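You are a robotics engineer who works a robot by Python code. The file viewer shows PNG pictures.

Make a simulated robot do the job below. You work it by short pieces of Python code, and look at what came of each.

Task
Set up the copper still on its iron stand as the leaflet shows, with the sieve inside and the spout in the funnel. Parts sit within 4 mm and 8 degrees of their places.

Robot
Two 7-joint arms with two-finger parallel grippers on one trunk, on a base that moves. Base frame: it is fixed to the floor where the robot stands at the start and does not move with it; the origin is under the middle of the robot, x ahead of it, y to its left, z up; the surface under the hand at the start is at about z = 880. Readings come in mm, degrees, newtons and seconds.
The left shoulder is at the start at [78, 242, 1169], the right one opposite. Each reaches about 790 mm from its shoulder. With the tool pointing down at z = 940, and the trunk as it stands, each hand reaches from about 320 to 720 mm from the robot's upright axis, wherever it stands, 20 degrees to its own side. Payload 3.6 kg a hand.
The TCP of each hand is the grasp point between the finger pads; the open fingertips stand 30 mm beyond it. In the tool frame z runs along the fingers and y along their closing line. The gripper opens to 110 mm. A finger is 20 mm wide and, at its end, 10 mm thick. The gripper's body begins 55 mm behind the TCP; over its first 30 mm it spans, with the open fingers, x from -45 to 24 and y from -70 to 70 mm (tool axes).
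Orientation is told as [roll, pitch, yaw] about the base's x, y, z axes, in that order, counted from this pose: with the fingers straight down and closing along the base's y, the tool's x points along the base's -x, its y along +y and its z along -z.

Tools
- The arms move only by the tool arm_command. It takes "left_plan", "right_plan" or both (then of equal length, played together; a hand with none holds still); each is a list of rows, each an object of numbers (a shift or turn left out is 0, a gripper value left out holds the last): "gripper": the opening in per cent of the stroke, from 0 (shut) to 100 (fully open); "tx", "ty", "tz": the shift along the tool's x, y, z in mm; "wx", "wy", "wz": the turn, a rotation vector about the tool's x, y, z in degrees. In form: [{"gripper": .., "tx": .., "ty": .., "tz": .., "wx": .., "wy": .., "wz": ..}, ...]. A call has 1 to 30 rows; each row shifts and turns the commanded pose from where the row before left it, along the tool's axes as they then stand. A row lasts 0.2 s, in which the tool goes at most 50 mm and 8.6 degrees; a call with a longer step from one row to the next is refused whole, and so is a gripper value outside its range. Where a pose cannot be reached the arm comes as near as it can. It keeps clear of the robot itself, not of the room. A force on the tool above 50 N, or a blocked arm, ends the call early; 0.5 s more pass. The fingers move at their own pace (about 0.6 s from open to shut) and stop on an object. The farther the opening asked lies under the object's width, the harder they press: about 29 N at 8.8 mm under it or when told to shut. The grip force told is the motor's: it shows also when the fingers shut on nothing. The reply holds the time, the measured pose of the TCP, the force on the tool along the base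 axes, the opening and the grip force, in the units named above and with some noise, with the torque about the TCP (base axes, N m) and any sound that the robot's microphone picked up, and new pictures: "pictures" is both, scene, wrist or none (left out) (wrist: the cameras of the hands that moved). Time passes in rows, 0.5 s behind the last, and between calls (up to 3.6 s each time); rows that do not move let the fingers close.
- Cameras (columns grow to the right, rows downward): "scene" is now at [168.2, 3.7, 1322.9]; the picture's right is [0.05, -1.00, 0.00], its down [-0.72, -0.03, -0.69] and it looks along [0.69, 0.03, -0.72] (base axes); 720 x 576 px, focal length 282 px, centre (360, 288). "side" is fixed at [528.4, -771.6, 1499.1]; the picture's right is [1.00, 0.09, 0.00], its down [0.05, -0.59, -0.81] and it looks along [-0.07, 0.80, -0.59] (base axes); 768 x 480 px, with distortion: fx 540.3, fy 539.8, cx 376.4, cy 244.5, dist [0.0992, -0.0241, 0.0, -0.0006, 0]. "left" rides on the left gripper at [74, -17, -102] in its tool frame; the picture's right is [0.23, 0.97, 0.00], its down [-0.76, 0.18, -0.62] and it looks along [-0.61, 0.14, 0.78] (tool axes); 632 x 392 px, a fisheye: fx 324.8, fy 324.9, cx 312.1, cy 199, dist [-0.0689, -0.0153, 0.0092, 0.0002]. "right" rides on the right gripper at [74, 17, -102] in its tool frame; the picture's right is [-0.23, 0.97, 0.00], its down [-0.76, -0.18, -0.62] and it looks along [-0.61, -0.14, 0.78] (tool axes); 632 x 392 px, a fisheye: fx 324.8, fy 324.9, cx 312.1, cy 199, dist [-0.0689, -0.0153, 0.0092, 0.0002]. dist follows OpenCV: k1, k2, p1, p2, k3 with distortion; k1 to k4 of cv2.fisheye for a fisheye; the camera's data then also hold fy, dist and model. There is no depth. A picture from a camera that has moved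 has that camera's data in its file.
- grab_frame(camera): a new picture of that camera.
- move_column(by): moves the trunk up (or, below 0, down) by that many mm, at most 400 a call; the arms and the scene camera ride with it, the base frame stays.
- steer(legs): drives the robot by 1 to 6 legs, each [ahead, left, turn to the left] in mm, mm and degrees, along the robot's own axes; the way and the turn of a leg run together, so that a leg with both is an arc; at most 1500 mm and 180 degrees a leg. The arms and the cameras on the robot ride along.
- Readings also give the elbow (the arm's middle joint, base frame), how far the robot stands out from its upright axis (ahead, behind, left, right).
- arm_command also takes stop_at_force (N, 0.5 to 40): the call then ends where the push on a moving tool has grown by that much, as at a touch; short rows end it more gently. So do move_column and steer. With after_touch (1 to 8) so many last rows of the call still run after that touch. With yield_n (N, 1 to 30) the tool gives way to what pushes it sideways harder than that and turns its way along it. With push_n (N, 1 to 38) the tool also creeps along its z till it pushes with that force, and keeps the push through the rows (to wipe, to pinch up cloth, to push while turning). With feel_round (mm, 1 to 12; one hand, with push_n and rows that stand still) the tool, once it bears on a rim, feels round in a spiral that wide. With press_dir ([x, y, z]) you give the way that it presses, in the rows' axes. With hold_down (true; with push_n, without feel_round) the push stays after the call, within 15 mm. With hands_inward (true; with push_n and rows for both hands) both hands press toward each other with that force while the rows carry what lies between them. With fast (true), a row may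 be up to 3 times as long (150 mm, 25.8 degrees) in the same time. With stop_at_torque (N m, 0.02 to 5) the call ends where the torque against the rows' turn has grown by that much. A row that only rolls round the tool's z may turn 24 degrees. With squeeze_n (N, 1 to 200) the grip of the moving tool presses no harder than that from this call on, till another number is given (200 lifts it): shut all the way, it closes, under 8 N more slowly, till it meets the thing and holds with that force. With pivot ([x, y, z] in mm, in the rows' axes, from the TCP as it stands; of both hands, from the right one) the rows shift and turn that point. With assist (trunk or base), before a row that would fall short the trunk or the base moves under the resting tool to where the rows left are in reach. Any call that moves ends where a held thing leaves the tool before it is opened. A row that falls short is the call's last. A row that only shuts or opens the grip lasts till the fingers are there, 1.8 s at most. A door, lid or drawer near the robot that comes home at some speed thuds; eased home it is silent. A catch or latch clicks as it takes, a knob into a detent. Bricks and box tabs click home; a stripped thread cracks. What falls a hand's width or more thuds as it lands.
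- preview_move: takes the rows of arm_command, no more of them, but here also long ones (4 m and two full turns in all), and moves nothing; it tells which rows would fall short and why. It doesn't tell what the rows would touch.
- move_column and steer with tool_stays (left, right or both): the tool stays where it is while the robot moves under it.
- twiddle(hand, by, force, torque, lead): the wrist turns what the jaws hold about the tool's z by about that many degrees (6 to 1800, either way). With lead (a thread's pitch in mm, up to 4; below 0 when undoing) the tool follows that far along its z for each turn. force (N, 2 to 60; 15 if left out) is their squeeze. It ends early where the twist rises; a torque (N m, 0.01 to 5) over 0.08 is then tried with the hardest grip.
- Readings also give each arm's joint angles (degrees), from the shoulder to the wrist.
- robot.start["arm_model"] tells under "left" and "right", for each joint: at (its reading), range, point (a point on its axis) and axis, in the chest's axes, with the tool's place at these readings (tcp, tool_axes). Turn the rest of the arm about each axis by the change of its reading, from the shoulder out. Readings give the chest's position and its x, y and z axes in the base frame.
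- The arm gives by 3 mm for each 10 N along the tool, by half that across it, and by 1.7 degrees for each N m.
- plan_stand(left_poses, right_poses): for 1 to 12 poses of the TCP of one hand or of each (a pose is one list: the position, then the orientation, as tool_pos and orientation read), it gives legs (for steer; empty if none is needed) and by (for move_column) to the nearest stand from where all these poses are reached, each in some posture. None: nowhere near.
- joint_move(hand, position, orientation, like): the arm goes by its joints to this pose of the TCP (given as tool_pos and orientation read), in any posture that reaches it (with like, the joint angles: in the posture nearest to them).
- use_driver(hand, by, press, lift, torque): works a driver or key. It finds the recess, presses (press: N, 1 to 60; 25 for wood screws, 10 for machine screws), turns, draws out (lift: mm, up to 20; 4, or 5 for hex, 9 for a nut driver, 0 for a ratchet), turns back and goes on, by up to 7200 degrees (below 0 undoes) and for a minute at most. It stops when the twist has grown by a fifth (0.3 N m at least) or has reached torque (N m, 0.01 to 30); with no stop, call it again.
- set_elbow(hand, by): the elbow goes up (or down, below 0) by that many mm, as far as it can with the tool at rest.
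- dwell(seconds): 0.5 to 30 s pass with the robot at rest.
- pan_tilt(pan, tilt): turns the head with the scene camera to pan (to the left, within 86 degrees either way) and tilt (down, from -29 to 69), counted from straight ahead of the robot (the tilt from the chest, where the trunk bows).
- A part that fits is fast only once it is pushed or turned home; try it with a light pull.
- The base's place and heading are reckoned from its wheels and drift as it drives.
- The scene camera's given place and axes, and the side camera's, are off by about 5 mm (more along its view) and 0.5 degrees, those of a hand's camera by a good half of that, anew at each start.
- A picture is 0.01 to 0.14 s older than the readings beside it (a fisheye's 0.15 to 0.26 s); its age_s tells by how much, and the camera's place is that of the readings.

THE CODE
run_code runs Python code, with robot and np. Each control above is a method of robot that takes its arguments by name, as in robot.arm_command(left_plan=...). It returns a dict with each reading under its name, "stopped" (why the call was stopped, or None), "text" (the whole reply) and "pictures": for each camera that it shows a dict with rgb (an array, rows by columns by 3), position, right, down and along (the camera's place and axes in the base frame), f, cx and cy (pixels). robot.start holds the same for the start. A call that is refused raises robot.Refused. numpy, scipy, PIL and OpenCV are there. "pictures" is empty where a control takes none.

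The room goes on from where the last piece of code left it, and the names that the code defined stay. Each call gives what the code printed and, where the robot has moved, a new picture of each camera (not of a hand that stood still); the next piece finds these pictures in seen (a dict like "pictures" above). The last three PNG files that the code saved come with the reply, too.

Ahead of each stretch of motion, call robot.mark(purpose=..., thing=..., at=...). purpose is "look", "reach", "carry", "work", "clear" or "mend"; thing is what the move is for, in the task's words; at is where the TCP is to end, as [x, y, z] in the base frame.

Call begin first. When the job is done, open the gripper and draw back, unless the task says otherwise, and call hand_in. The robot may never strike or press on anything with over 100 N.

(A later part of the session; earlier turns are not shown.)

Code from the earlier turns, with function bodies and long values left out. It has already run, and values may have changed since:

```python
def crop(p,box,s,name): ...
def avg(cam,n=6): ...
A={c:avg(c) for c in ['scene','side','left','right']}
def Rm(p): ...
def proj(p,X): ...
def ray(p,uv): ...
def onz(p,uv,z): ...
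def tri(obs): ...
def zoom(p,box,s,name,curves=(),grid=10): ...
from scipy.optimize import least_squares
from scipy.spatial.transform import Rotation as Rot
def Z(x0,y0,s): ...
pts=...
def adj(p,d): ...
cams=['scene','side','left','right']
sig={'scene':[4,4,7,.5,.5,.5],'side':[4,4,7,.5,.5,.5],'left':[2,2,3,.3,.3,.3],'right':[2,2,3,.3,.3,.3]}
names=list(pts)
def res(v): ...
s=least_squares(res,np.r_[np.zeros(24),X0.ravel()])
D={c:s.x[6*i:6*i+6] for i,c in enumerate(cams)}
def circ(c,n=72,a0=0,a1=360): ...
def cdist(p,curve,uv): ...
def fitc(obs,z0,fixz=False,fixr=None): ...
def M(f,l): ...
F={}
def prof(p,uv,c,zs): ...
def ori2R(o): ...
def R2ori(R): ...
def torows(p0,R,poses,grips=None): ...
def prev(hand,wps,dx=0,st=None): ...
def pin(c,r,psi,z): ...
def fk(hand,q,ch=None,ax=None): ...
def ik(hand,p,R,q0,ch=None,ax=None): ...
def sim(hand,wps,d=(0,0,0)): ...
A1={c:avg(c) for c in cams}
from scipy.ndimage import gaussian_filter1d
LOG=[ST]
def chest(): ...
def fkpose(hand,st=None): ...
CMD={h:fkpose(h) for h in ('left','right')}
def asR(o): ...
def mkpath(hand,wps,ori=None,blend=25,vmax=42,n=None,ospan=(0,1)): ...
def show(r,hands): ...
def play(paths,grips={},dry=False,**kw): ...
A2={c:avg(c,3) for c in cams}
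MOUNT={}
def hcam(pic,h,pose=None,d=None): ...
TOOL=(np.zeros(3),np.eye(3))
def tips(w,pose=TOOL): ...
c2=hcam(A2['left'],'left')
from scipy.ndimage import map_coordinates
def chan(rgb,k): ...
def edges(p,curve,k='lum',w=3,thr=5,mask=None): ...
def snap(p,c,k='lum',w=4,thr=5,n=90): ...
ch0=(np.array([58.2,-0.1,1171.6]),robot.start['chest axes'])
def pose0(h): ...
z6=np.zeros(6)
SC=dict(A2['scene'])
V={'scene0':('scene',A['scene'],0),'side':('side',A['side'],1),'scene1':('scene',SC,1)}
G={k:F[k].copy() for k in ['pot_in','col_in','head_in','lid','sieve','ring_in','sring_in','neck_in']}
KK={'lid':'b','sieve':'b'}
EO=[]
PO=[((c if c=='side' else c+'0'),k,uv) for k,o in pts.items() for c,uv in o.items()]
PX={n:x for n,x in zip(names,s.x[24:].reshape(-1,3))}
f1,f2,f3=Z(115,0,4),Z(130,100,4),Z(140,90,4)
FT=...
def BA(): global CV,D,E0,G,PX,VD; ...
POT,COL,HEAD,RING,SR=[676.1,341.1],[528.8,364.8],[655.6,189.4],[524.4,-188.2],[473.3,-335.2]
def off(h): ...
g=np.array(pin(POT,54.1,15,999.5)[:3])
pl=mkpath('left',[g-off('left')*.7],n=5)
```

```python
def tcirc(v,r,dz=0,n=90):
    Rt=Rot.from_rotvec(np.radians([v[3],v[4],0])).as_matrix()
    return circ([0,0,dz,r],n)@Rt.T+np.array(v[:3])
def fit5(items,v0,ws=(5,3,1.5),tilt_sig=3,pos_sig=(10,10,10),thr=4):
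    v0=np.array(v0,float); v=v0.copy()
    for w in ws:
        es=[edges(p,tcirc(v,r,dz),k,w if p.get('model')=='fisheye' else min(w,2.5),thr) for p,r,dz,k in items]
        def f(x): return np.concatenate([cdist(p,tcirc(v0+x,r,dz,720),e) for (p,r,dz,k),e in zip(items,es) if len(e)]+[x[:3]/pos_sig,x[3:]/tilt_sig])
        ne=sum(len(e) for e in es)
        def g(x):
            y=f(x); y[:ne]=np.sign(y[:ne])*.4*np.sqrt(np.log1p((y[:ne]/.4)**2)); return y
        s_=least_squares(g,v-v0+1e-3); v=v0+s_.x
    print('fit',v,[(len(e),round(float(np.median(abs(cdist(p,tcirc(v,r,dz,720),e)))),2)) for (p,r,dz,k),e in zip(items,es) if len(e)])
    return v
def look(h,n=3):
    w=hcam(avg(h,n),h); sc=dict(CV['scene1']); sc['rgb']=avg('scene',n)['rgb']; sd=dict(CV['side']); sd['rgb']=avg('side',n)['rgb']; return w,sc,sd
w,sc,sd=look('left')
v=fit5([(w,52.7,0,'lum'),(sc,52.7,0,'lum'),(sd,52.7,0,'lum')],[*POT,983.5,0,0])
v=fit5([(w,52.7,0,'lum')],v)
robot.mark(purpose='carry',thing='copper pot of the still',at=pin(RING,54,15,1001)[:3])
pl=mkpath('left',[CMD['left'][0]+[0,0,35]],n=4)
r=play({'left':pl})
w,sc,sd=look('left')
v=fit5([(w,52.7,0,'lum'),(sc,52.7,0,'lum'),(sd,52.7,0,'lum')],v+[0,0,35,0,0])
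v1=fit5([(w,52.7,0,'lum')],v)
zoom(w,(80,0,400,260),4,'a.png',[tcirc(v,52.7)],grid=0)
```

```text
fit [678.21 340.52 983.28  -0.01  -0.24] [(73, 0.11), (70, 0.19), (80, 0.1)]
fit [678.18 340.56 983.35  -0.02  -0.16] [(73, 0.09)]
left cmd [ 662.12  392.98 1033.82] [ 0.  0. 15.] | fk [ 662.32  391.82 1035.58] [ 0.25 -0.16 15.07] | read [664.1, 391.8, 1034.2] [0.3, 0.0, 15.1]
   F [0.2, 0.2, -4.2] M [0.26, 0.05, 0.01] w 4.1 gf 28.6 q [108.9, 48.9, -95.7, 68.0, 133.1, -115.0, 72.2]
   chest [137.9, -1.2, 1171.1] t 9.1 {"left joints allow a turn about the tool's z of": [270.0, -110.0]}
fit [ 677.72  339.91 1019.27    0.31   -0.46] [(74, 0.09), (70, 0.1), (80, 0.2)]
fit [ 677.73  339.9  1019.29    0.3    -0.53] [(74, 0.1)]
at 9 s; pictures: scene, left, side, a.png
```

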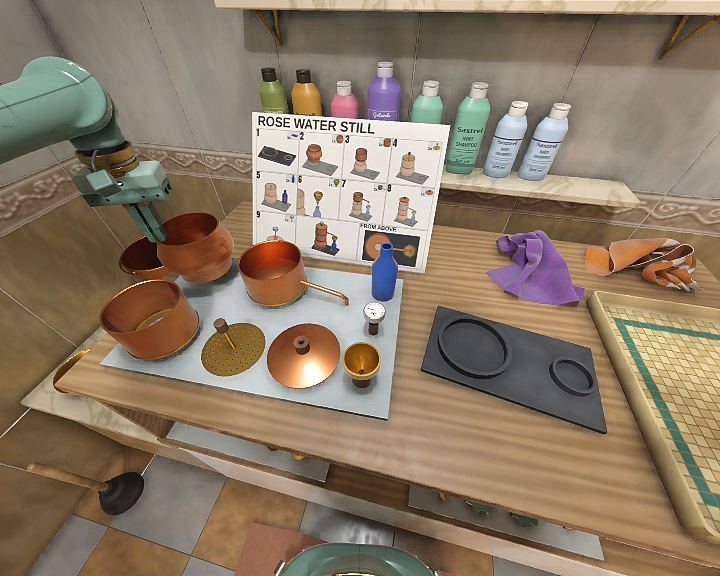

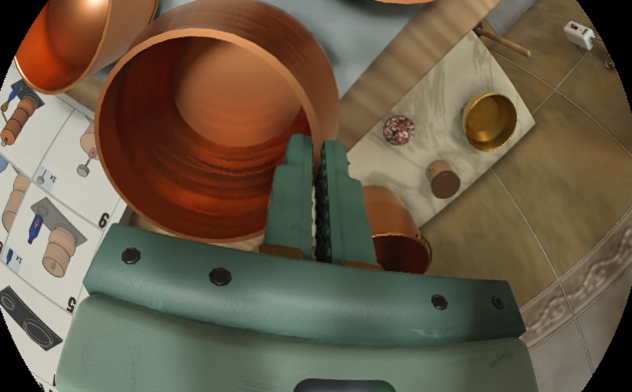

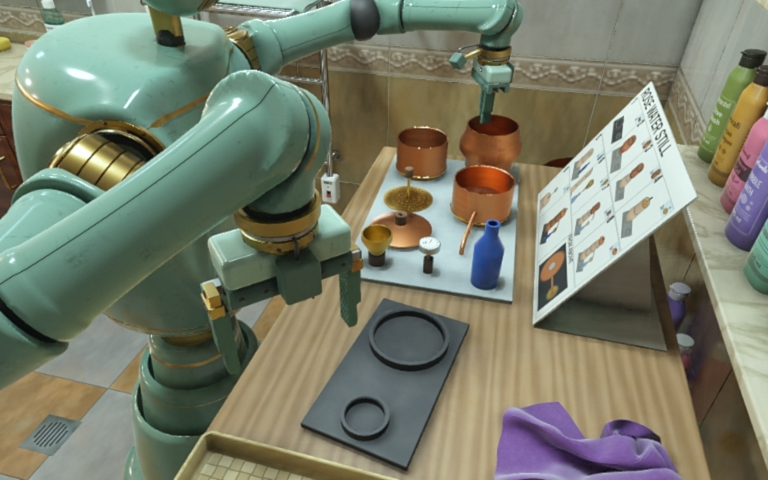

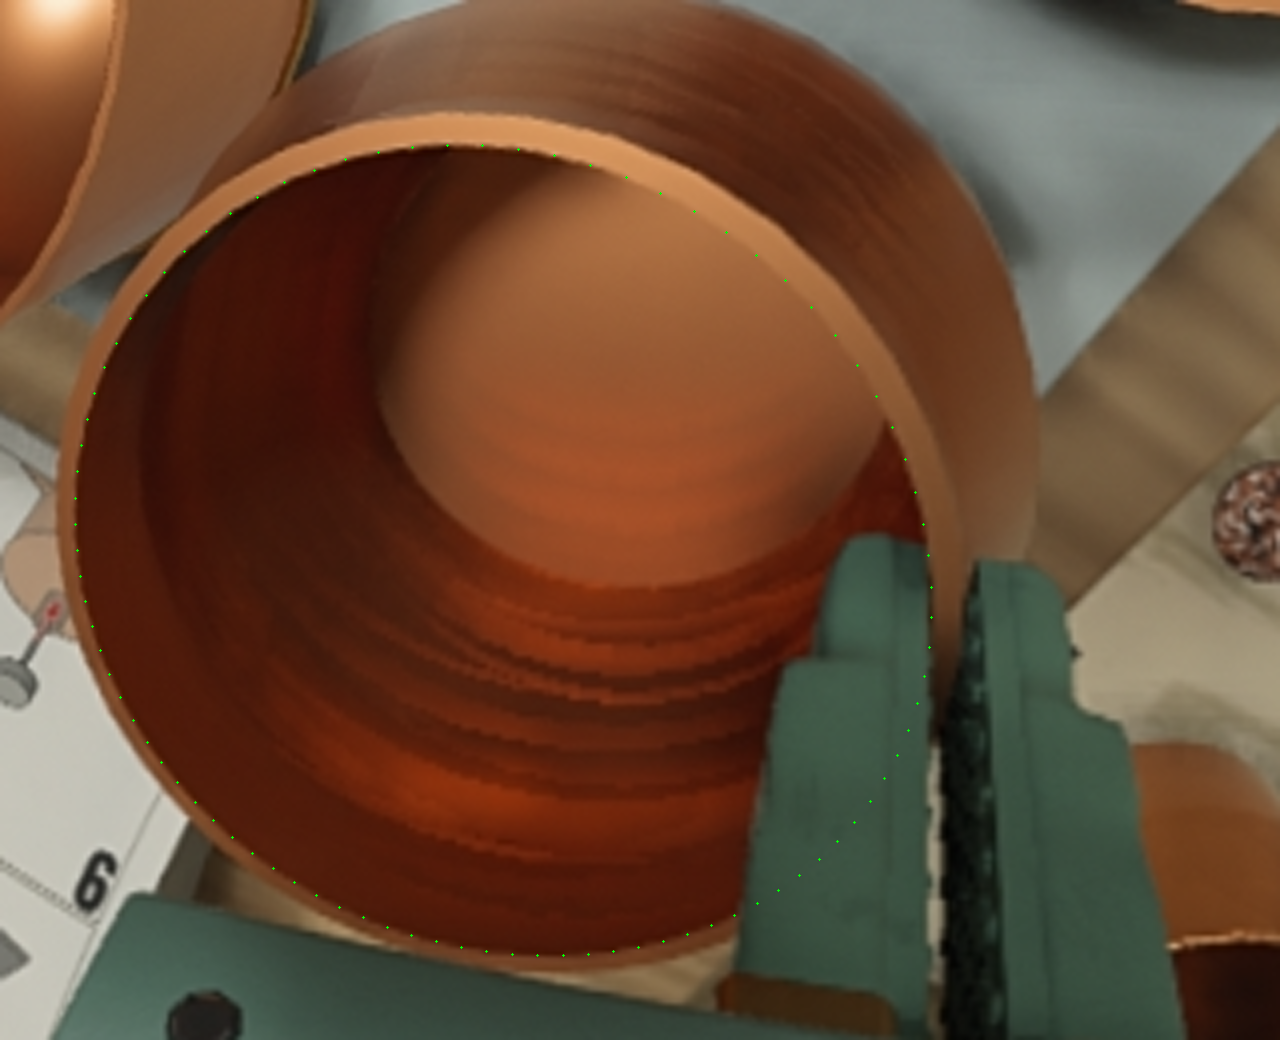

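```python
o=CMD['left'][0]-v[:3]
p0=CMD['left'][0]
pl=mkpath('left',[[p0[0],p0[1],1125],np.r_[545,60,1109]+o,np.r_[RING,1100]+o,np.r_[RING,1012]+o],blend=[30,100,50],vmax=40)
print(len(pl)); play({'left':pl},dry=True)
def ok(paths):
    t=robot.preview_move(**{h+'_plan':torows(*CMD[h],ps) for h,ps in paths.items()})['text']
    if 'every row is in reach' not in t: raise Exception(t)
ok({'left':pl}); r=play({'left':pl})
w,sc,sd=look('left')
v=fit5([(w,52.7,0,'lum'),(sc,52.7,0,'lum'),(sd,52.7,0,'lum')],[*RING,1012,0,0])
v1=fit5([(w,52.7,0,'lum')],v)
v2=fit5([(sc,52.7,0,'lum'),(sd,52.7,0,'lum')],v)
cs=[tcirc(v,52.7),tcirc(v,51,-97.5),circ(G['ring_in'])]
zoom(sd,(345,240,475,385),7,'a.png',cs,grid=0);zoom(sc,(420,270,550,395),7,'b.png',cs,grid=0)
```

```text
24
every row is in reach
left cmd [ 508.8  -135.12 1026.55] [ 0.  0. 15.] | fk [ 508.94 -135.06 1023.43] [ 0.1  -0.03 15.07] | read [509.2, -134.5, 1023.9] [0.1, 0.0, 15.1]
   F [0.2, -0.2, -4.9] M [0.22, 0.04, 0.0] w 4.0 gf 29.3 q [117.2, -13.0, -102.9, 72.8, 140.9, -95.6, 125.8]
   chest [138.0, 0.9, 1172.4] t 14.3 {"left joints allow a turn about the tool's z of": [340.0, -60.0]}
fit [ 523.75 -189.62 1008.46    0.29   -1.21] [(48, 0.32), (40, 0.74), (81, 0.17)]
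fit [ 524.33 -187.04 1007.23    0.16   -0.43] [(75, 0.1)]
fit [ 523.58 -188.76 1007.52    0.28   -0.6 ] [(40, 0.11), (82, 0.11)]
at 14 s; pictures: scene, left, side, a.png, b.png
```

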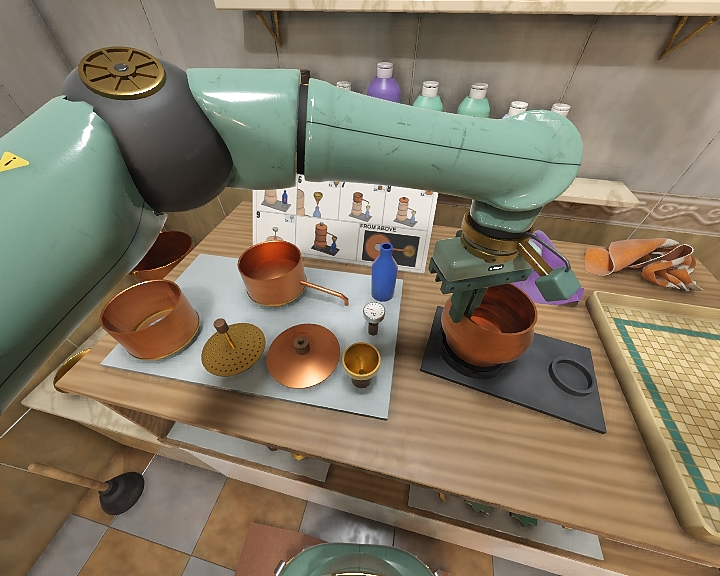

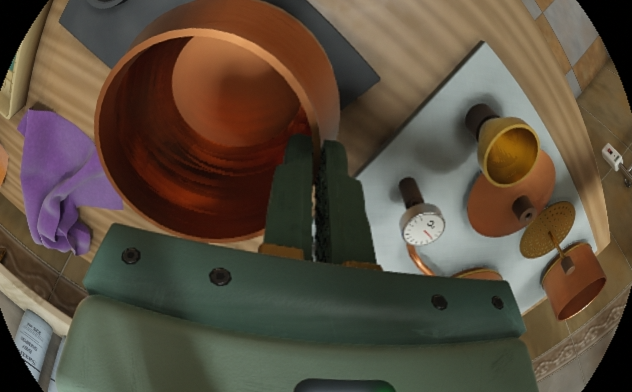

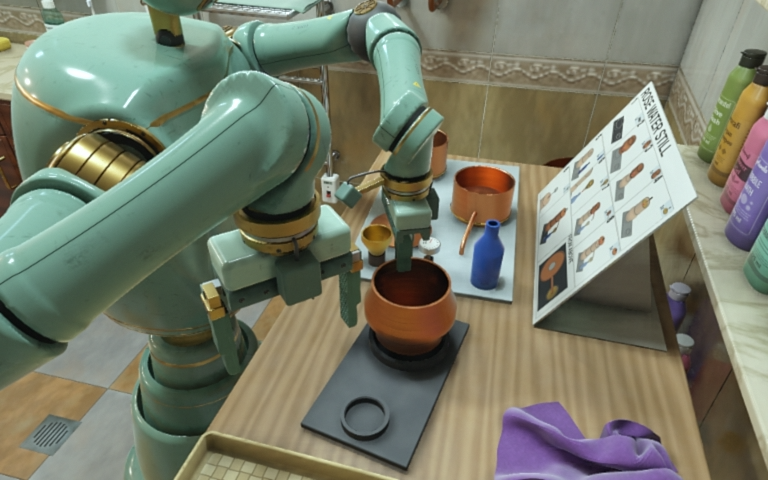

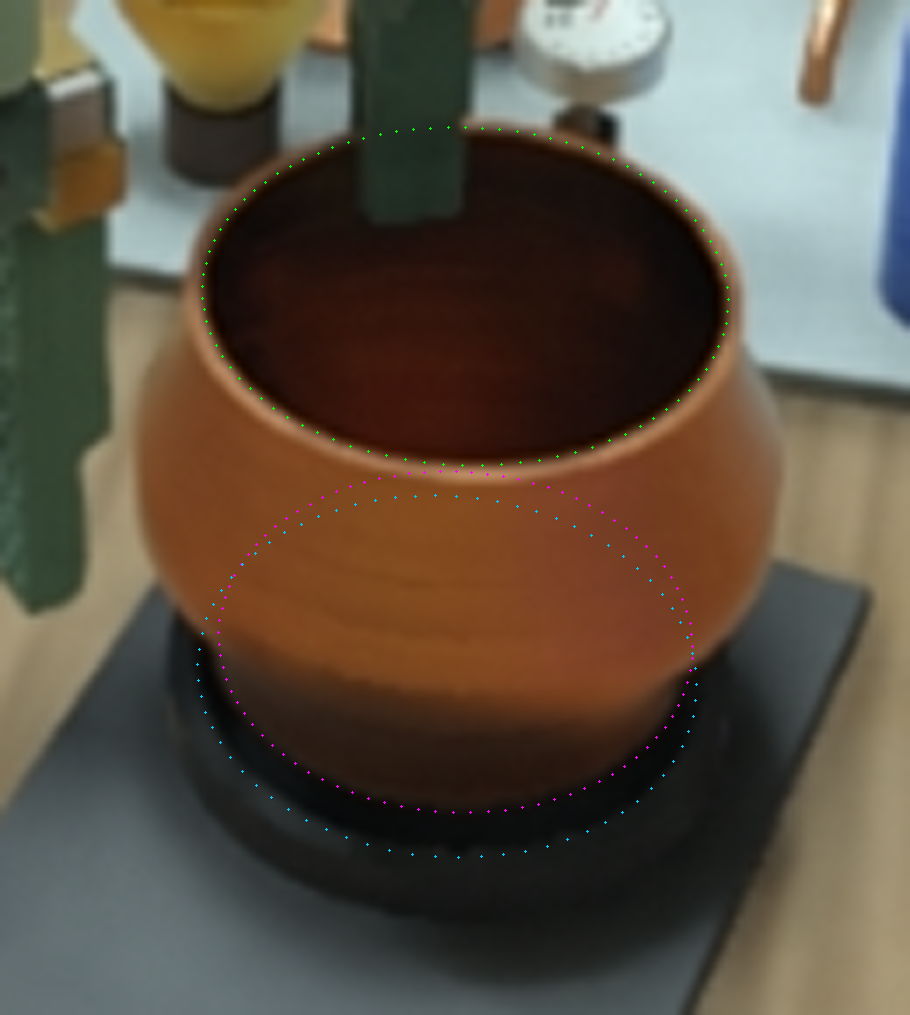

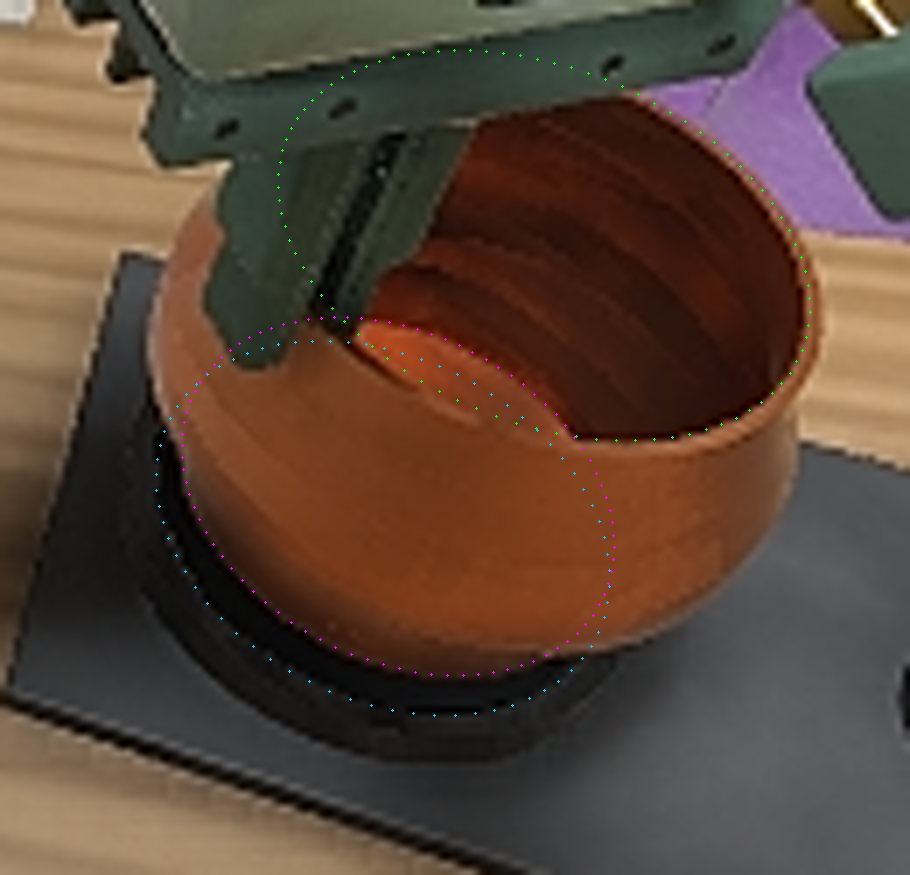

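```python
def lower(h,dz,dxy=(0,0),f=4,step=3,last=4):
    p,R=CMD[h]; zs=list(np.linspace(0,dz-last,int(np.ceil((dz-last)/step))+1)[1:])+list(dz-last+np.arange(1,4)*last/3)
    ps=[(p+np.r_[np.array(dxy)*min(1,(i+1)/2),-z],R) for i,z in enumerate(zs)]
    return play({h:ps+[ps[-1]]*2},stop_at_force=f)
r=lower('left',23.5,(0.2,0.1),f=6)
w,sc,sd=look('left')
v2=fit5([(sc,52.7,0,'lum'),(sd,52.7,0,'lum')],[*RING,986,0,0])
```

```text
left cmd [ 509.   -135.02 1003.05] [ 0.  0. 15.] | fk [ 509.38 -134.62 1001.45] [ 0.06  0.08 15.17] | read [510.0, -134.5, 1002.2] [0.1, 0.0, 15.2]
   F [0.4, 0.0, -3.9] M [0.22, 0.07, 0.0] w 4.0 gf 29.1 q [114.8, -13.1, -104.2, 73.3, 138.0, -93.3, 125.5]
   chest [138.0, 0.9, 1172.4] t 16.9 {'left_mean force': [-0.19, -0.02, -4.28], 'right_mean force': [0.58, 0.03, -0.03], "left joints allow a turn about the tool's z of": [330.0, -70.0]}
fit [ 523.96 -188.08  985.18    0.15   -0.18] [(41, 0.1), (81, 0.1)]
at 17 s; pictures: scene, left, side
```

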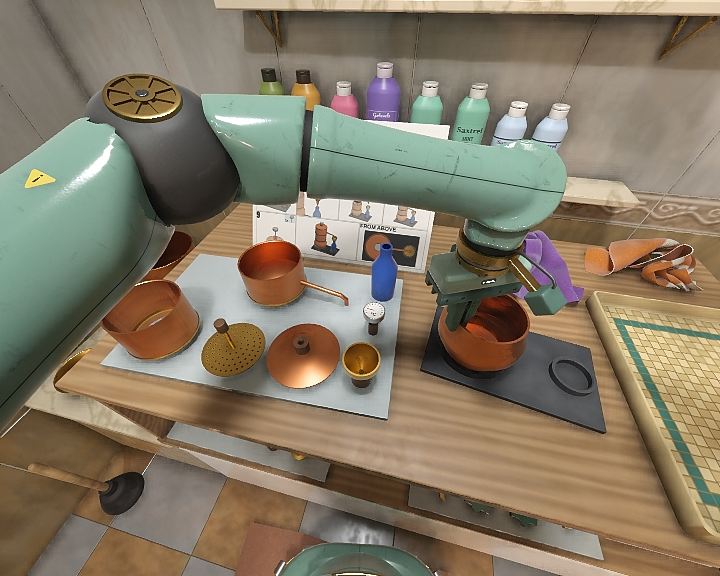

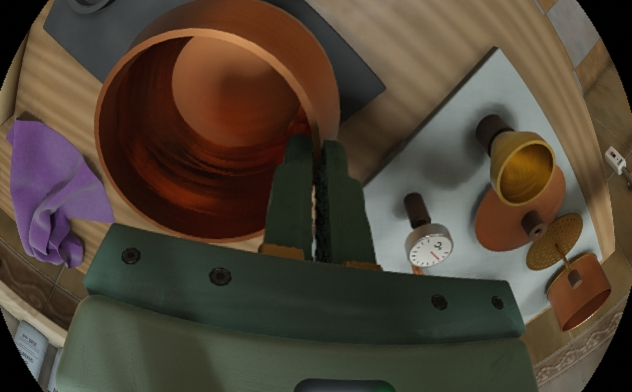

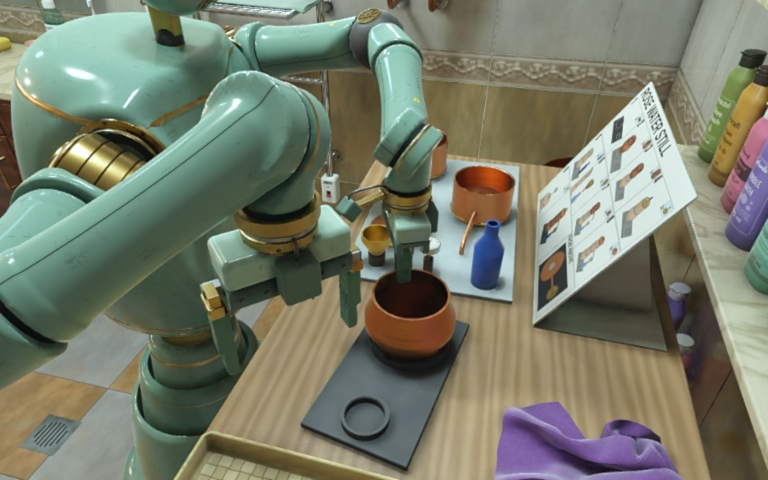

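```python
r=lower('left',2.7,f=5,last=2.7)
w,sc,sd=look('left')
v2=fit5([(sc,52.7,0,'lum'),(sd,52.7,0,'lum')],[*RING,985,0,0])
```

```text
STOPPED stopped in row 5 (left hand): the force on the tool changed by as much as was asked; the commanded pose now lies on the row's line, as far along as the tool got
left cmd [ 509.68 -134.7  1000.9 ] [-0.01  0.03 15.08] | fk [ 509.68 -134.7  1000.9 ] [-0.01  0.03 15.08] | read [511.1, -135.9, 1000.3] [0.1, 0.0, 15.1]
   F [-0.6, 0.1, -3.4] M [0.21, 0.07, -0.04] w 4.0 gf 29.2 q [114.7, -13.1, -104.2, 73.3, 137.8, -93.2, 125.4]
   chest [137.9, 1.0, 1172.4] t 18.4 {'left_mean force': [0.79, 0.89, 1.06], 'right_mean force': [-0.58, -0.05, 0.3], "left joints allow a turn about the tool's z of": [330.0, -70.0], 'stopped in row 5 (left hand)': "the force on the tool changed by as much as was asked; the commanded pose now lies on the row's line, as far along as the tool got"}
fit [ 523.74 -188.15  983.85   -0.02    0.03] [(46, 0.12), (82, 0.1)]
at 18 s; pictures: scene, side
```

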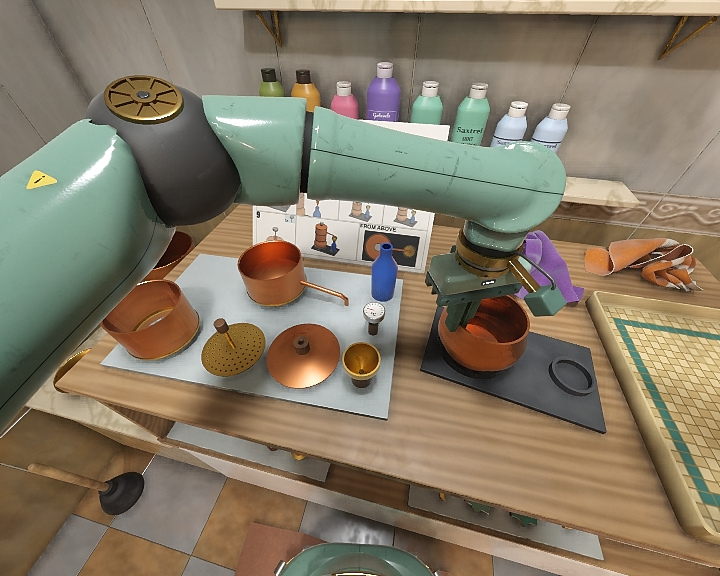

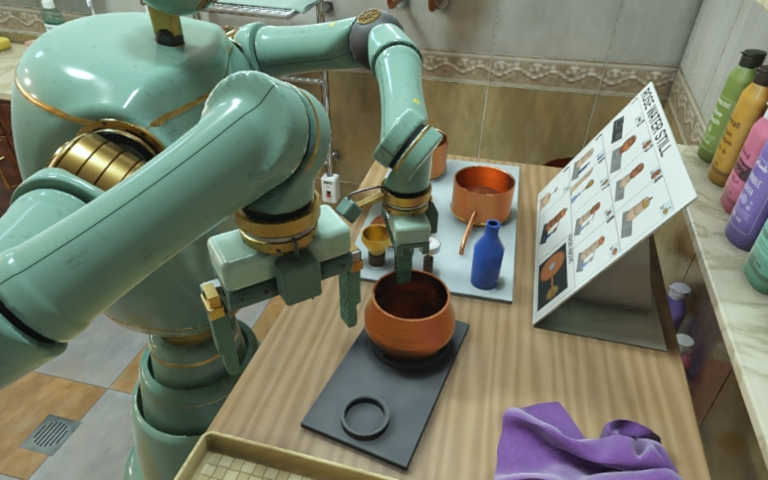

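```python
p0,Rr=CMD['left']
robot.mark(purpose='clear',thing='copper pot of the still',at=[p0[0],p0[1],1060])
r=play({'left':[(p0,Rr)]},{'left':28})
g=np.array(pin(COL,57,15,1020)[:3])
robot.mark(purpose='reach',thing='copper column of the still',at=[g[0],g[1],980])
pl=mkpath('left',[[p0[0],p0[1],1075],[530,140,1075],[g[0],g[1],1070],g],15,blend=[45,100,40])
ok({'left':pl}); r=play({'left':pl})
w,sc,sd=look('left')
vp=fit5([(sc,52.7,0,'lum'),(sd,52.7,0,'lum')],[*RING,984,0,0])
v=fit5([(w,55.3,0,'lum')],[*COL,972,0,0],tilt_sig=.1)
v=fit5([(w,55.3,0,'lum'),(sc,55.3,0,'lum'),(sd,55.3,0,'lum')],[*COL,972,0,0],tilt_sig=.1)
zoom(w,(80,0,400,260),4,'a.png',[tcirc(v,55.3),tcirc(v,58.5)],grid=0)
```

```text
left cmd [ 509.68 -134.7  1000.9 ] [-0.01  0.03 15.08] | fk [ 509.16 -134.58 1000.8 ] [ 0.03  0.04 14.99] | read [510.9, -135.5, 1000.4] [0.1, 0.1, 15.1]
   F [-0.6, -0.3, 0.0] M [-0.02, 0.02, -0.01] w 31.1 gf 0.2 q [114.7, -13.1, -104.2, 73.4, 137.8, -93.2, 125.4]
   chest [137.6, 1.1, 1172.5] t 19.1 {'left_mean force': [-0.19, 0.52, -1.12], 'right_mean force': [-0.08, -0.27, -0.38], "left joints allow a turn about the tool's z of": [330.0, -70.0]}
left cmd [ 514.05  419.86 1020.  ] [ 0.  0. 15.] | fk [ 512.94  419.53 1020.97] [ 0.07  0.03 15.  ] | read [513.4, 418.7, 1021.4] [0.1, 0.1, 15.1]
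   F [0.1, -0.2, -0.9] M [0.01, -0.04, -0.01] w 31.1 gf 0.0 q [119.6, 77.2, -105.7, 108.0, 132.7, -113.3, 82.6]
   chest [137.7, 1.2, 1172.3] t 24.0 {"left joints allow a turn about the tool's z of": [260.0, -90.0]}
fit [ 524.11 -188.5   983.9    -0.23   -0.27] [(82, 0.12), (90, 0.1)]
fit [527.9  366.7  976.69  -0.     0.  ] [(74, 0.34)]
fit [528.75 365.32 971.26  -0.02   0.03] [(59, 0.33), (48, 0.34), (90, 0.23)]
at 24 s; pictures: scene, left, side, a.png
```

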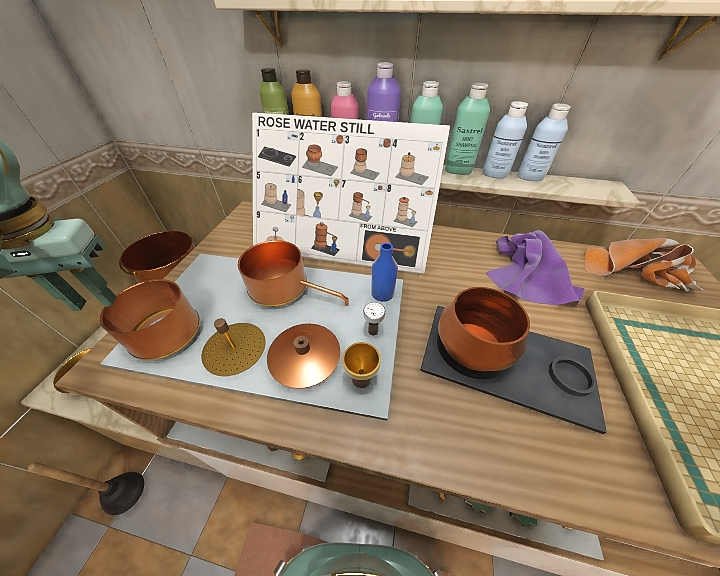

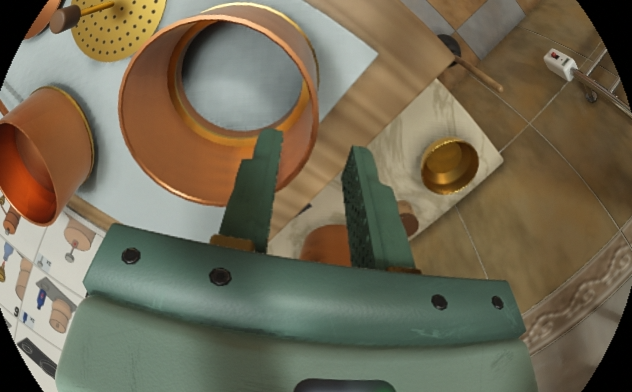

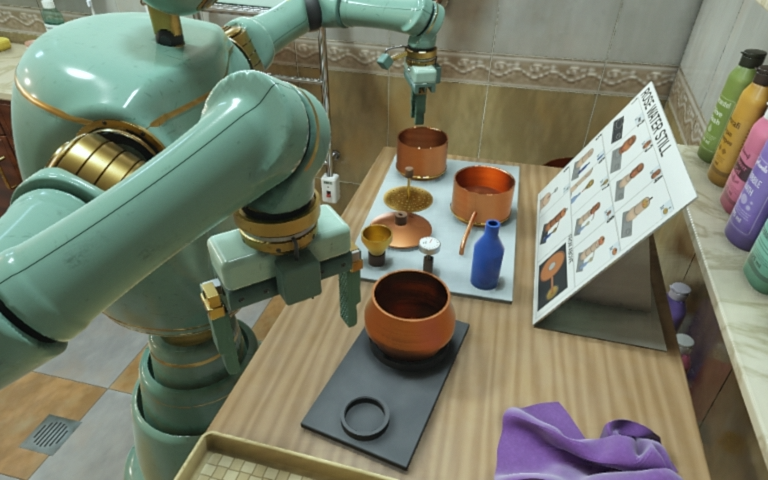

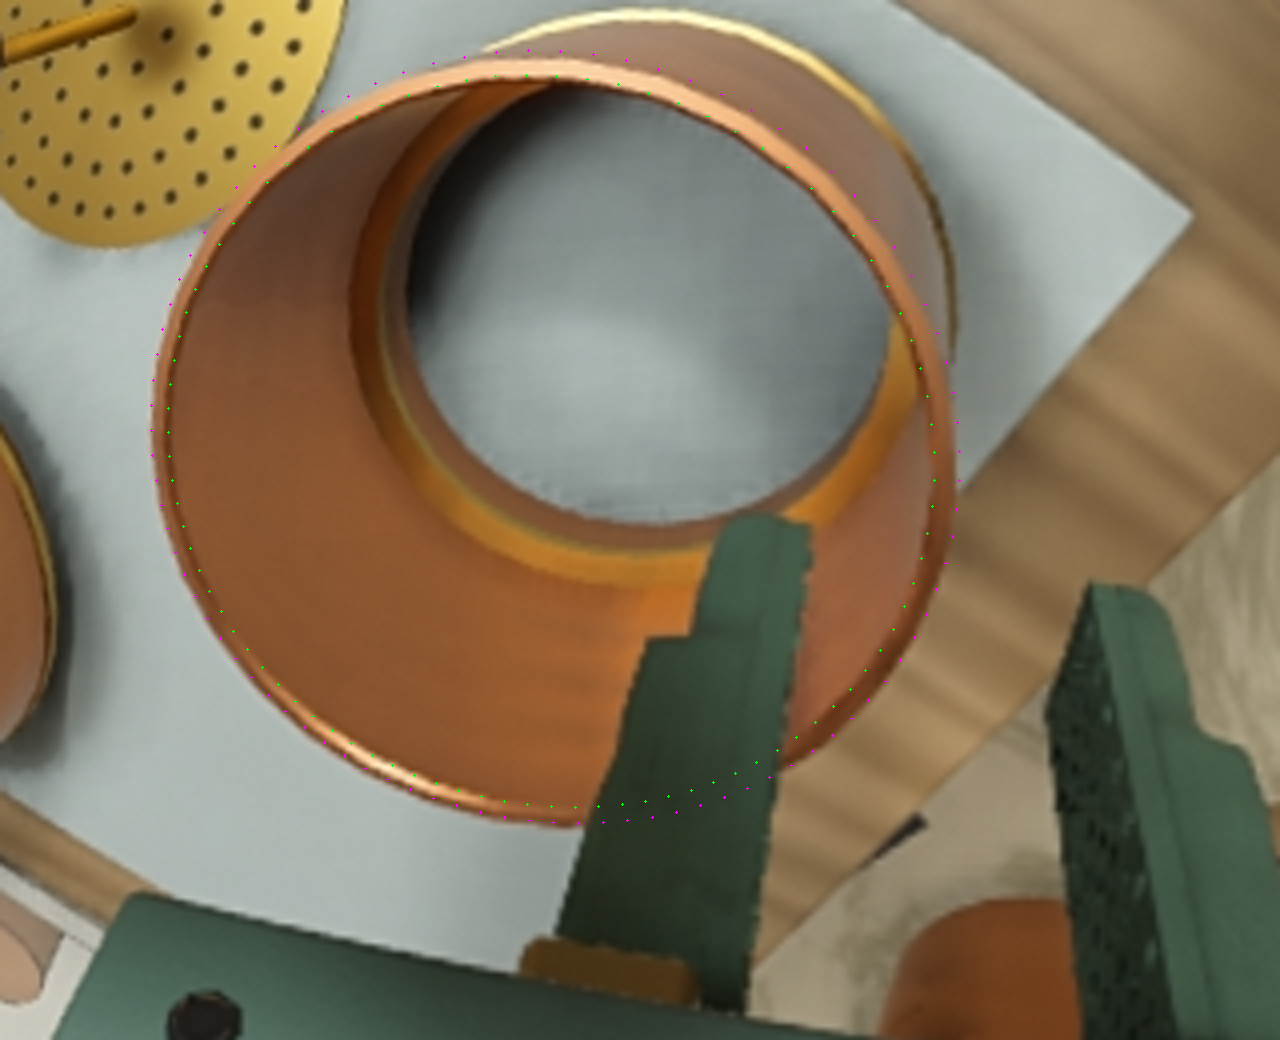

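```python
COL=[529.1,365.2]; PC=[524.0,-188.3]
g=np.array(pin(COL,56.6,15,980)[:3])
pl=mkpath('left',[g-[0,0,.6]],n=5)
r=play({'left':pl+[pl[-1]]*2},{'left':[26,22,20,20,20,20,0]})
assert 1<r['left_grip_width']<8 and r['left_finger_force']>20
o=CMD['left'][0]-np.r_[COL,972]; p0=CMD['left'][0]
robot.mark(purpose='carry',thing='copper column of the still',at=(np.r_[PC,1060]+o).tolist())
pl=mkpath('left',[[p0[0],p0[1],1110],np.r_[PC,1115]+o,np.r_[PC,1084]+o],blend=[60,30],vmax=40)
ok({'left':pl}); r=play({'left':pl})
w,sc,sd=look('left')
v=fit5([(sc,55.3,0,'lum'),(sd,55.3,0,'lum')],np.r_[fkpose('left')[0]-o,0,0])
cs=[tcirc(v,55.3),tcirc(v,49.7,-86),tcirc(vp,52.7),tcirc(v,58.5,-74)]
zoom(sd,(345,195,475,340),7,'a.png',cs,grid=0);zoom(sc,(430,235,570,375),7,'b.png',cs,grid=0);zoom(w,(60,0,400,280),3,'c.png',cs,grid=0)
```

```text
left cmd [514.45 419.87 979.4 ] [ 0.  0. 15.] | fk [514.28 419.92 979.08] [ 0.01  0.25 14.92] | read [514.8, 419.4, 979.2] [0.0, 0.2, 15.0]
   F [-1.1, 0.4, 0.9] M [-0.02, -0.08, -0.04] w 3.2 gf 29.1 q [113.5, 77.3, -106.4, 108.0, 125.5, -105.1, 78.3]
   chest [136.9, -1.1, 1172.8] t 25.9 {'left_mean force': [-0.57, 0.31, 0.08], 'right_mean force': [0.28, 0.14, 0.23], "left joints allow a turn about the tool's z of": [250.0, -90.0]}
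STOPPED stopped in row 6 (left hand): the held thing left the tool; the commanded pose is now the measured one
left cmd [ 513.87  417.62 1067.64] [ 0.07  0.09 14.96] | fk [ 513.87  417.62 1067.64] [ 0.07  0.09 14.96] | read [515.1, 418.1, 1066.9] [0.0, 0.1, 15.0]
   F [0.4, 0.7, 0.1] M [0.0, 0.0, 0.01] w 0.0 gf 21.3 q [123.9, 75.6, -102.6, 106.0, 141.8, -123.3, 88.3]
   chest [137.3, -0.9, 1172.7] t 27.4 {"left joints allow a turn about the tool's z of": [290.0, -90.0], 'stopped in row 6 (left hand)': 'the held thing left the tool; the commanded pose is now the measured one'}
fit [ 529.38  362.93 1060.99   -0.1     0.22] [(4, 0.63)]
at 27 s; pictures: scene, left, side, a.png, b.png, c.png
```

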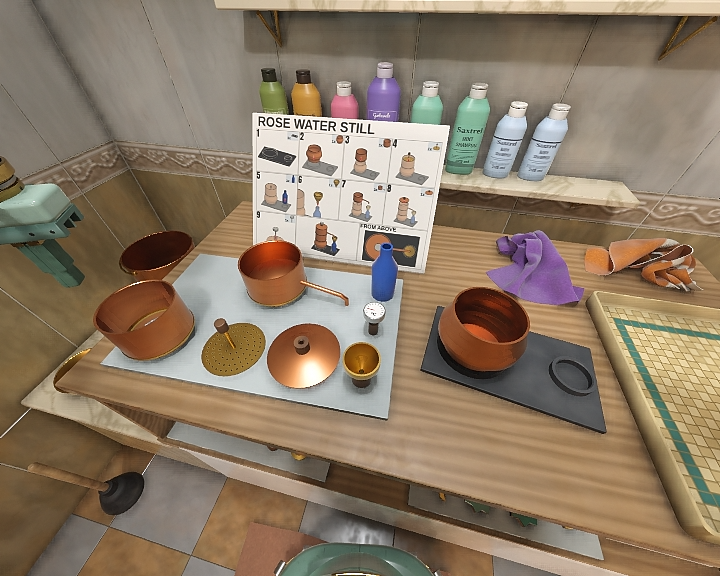

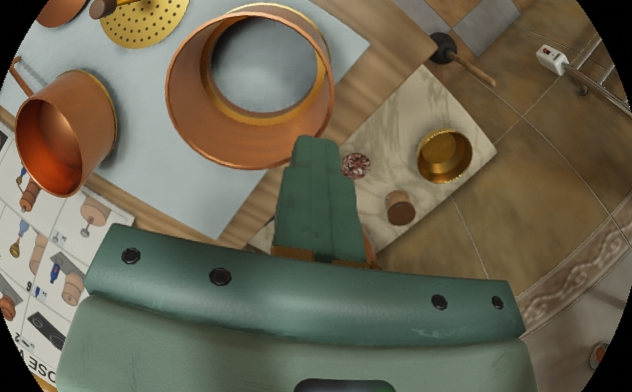

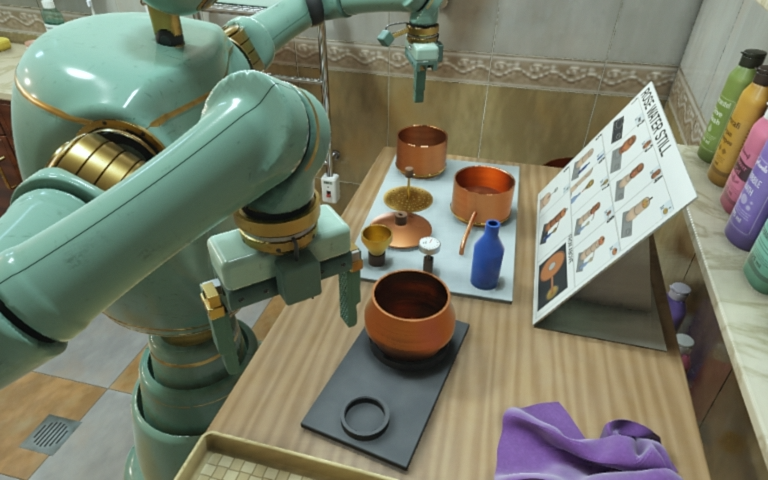

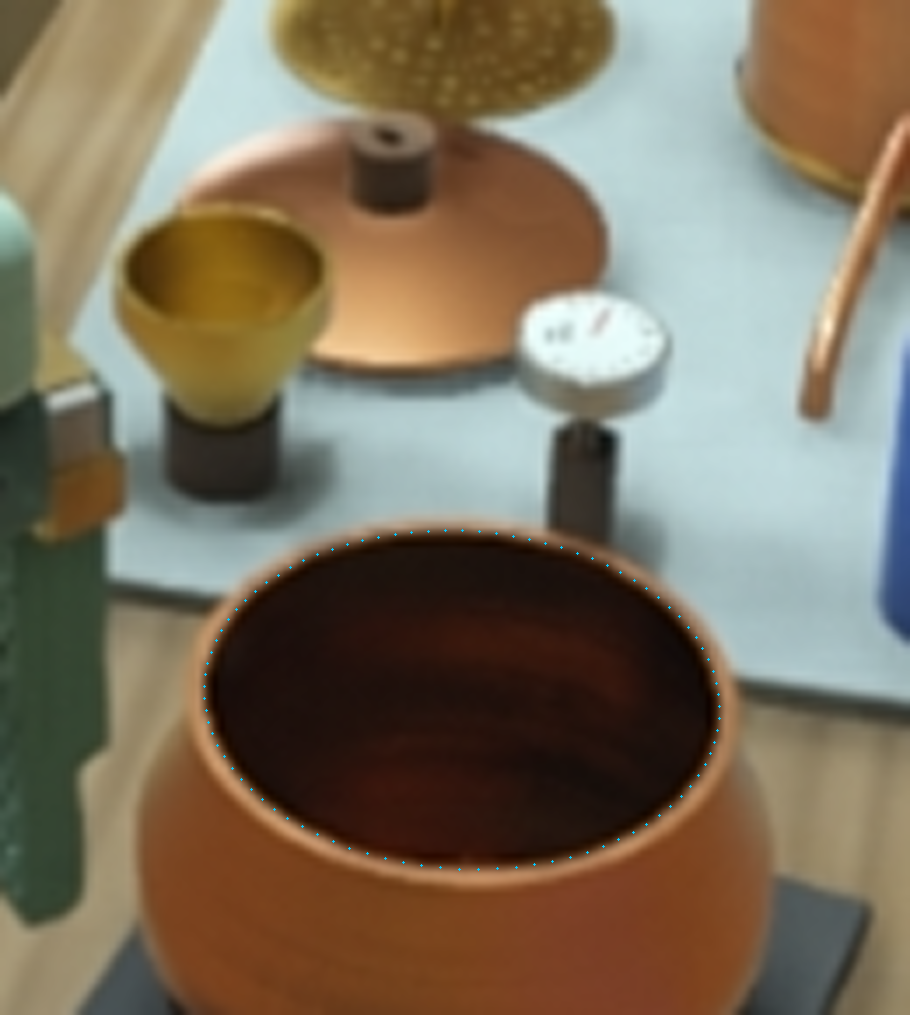

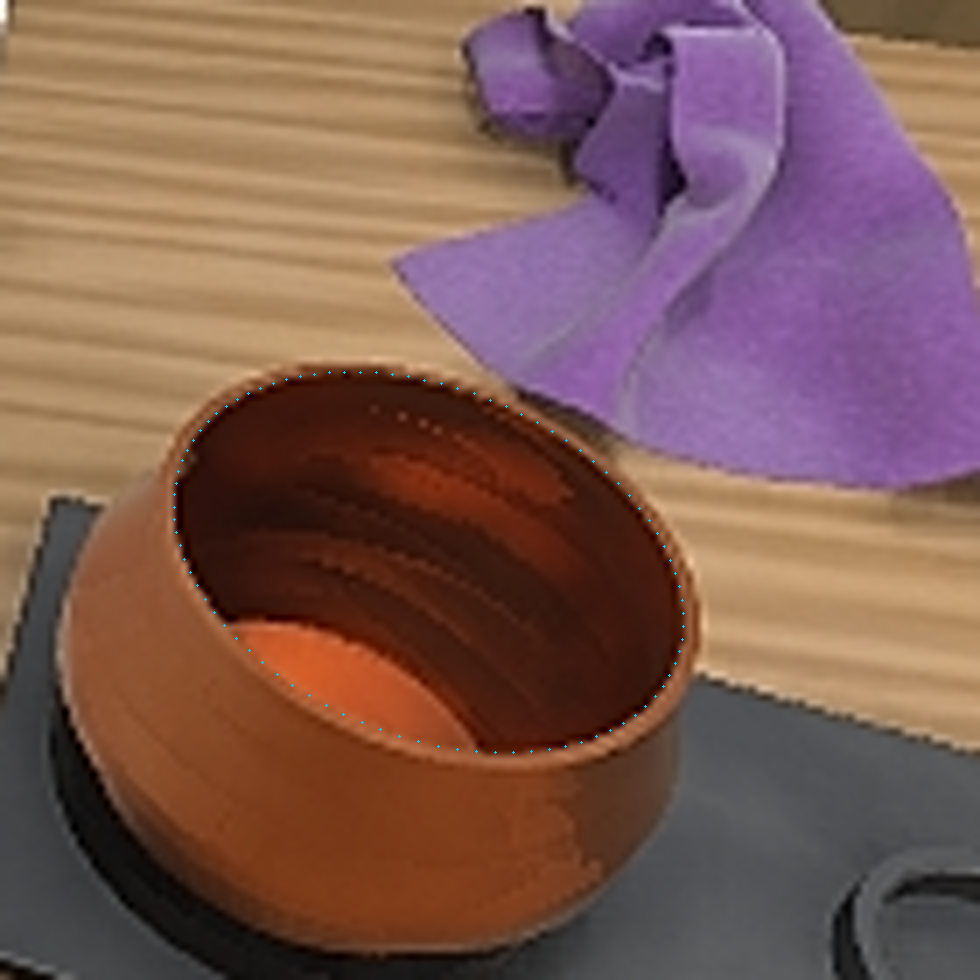

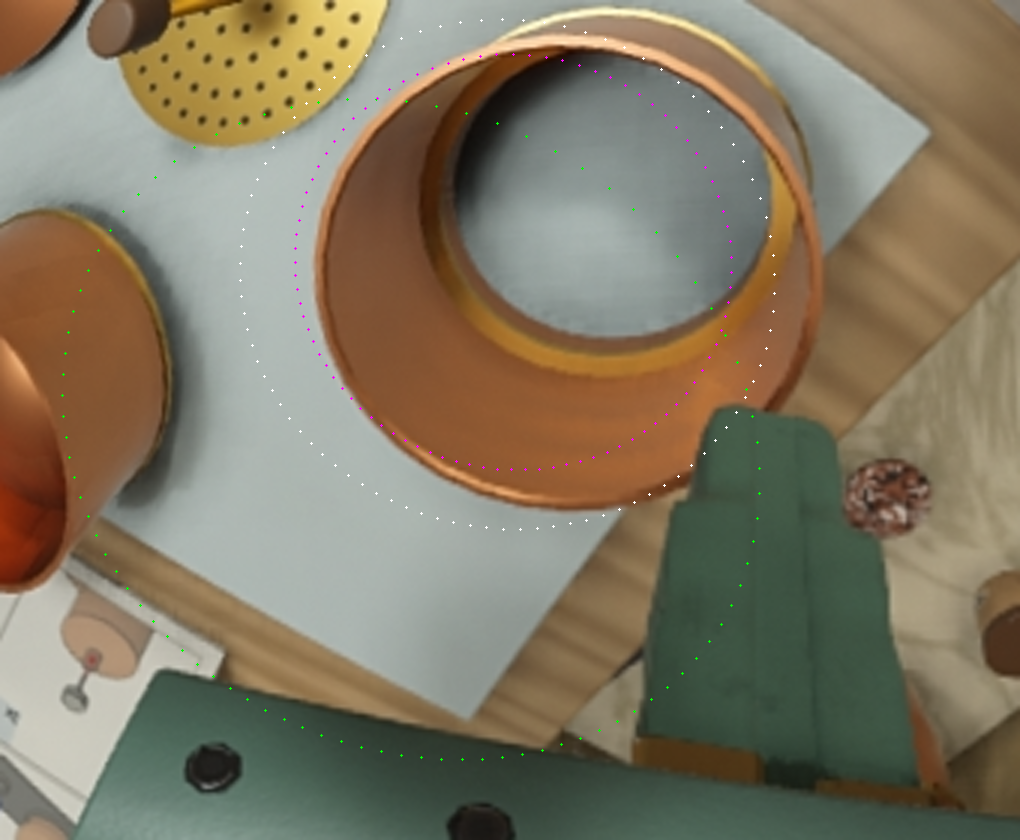

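```python
print(r['text'])
v=fit5([(sc,55.3,0,'lum'),(sd,55.3,0,'lum')],[527,376,972,0,0],tilt_sig=.2)
e1=Z(60,0,3)
print(fitc([(w,M(e1,[(315,265),(560,33),(823,280),(585,510),(390,110),(760,437),(380,432),(745,105)]))],971,fixz=True))
zoom(w,(140,0,380,200),5,'a.png',[tcirc(v,55.3),tcirc(v,58),tcirc(v,47,-86)],grid=0)
zoom(sc,(85,270,205,370),8,'b.png',[tcirc(v,55.3)],grid=0)
```

```text
time_s: 27.4
left_tool_pos: [515.1, 418.1, 1066.9]
left_orientation: [0.0, 0.1, 15.0]
left_wrist_force: [0.4, 0.7, 0.1]
left_moment: [0.0, 0.0, 0.01]
left_grip_width: 0.0
left_finger_force: 21.3
left_joint angles: [123.9, 75.6, -102.6, 106.0, 141.8, -123.3, 88.3]
left_elbow: [256.3, 537.6, 1208.0]
right_tool_pos: [414.3, -412.2, 1139.0]
right_orientation: [0.0, 0.2, -55.0]
right_wrist_force: [-0.2, 0.2, -0.3]
right_moment: [-0.03, 0.0, -0.04]
right_grip_width: 109.9
right_finger_force: 0.0
right_joint angles: [155.1, 85.7, -115.0, 120.8, -132.3, 151.0, -149.1]
right_elbow: [194.1, -550.0, 1208.5]
left joints allow a turn about the tool's z of: [290.0, -90.0]
trunk travel left (down, up): [-285.0, 478.0]
robot x, y, heading: [76.1, -0.0, -0.2]
stands out: [490.0, 298.0, 603.0, 617.0]
chest position: [137.3, -0.9, 1172.7]
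chest axes: [[0.9869, -0.0009, -0.1613], [0.0009, 1.0, -0.0001], [0.1613, 0.0, 0.9869]]
head pan, tilt: [2.6, 46.4]
stopped in row 6 (left hand): the held thing left the tool; the commanded pose is now the measured one
fit [527.57 372.72 972.06  -0.06   0.07] [(64, 0.25), (90, 0.24)]
(array([529.34, 375.52, 971.  ,  58.22]), np.float64(0.6996666061490833))
at 27 s; pictures: a.png, b.png
```

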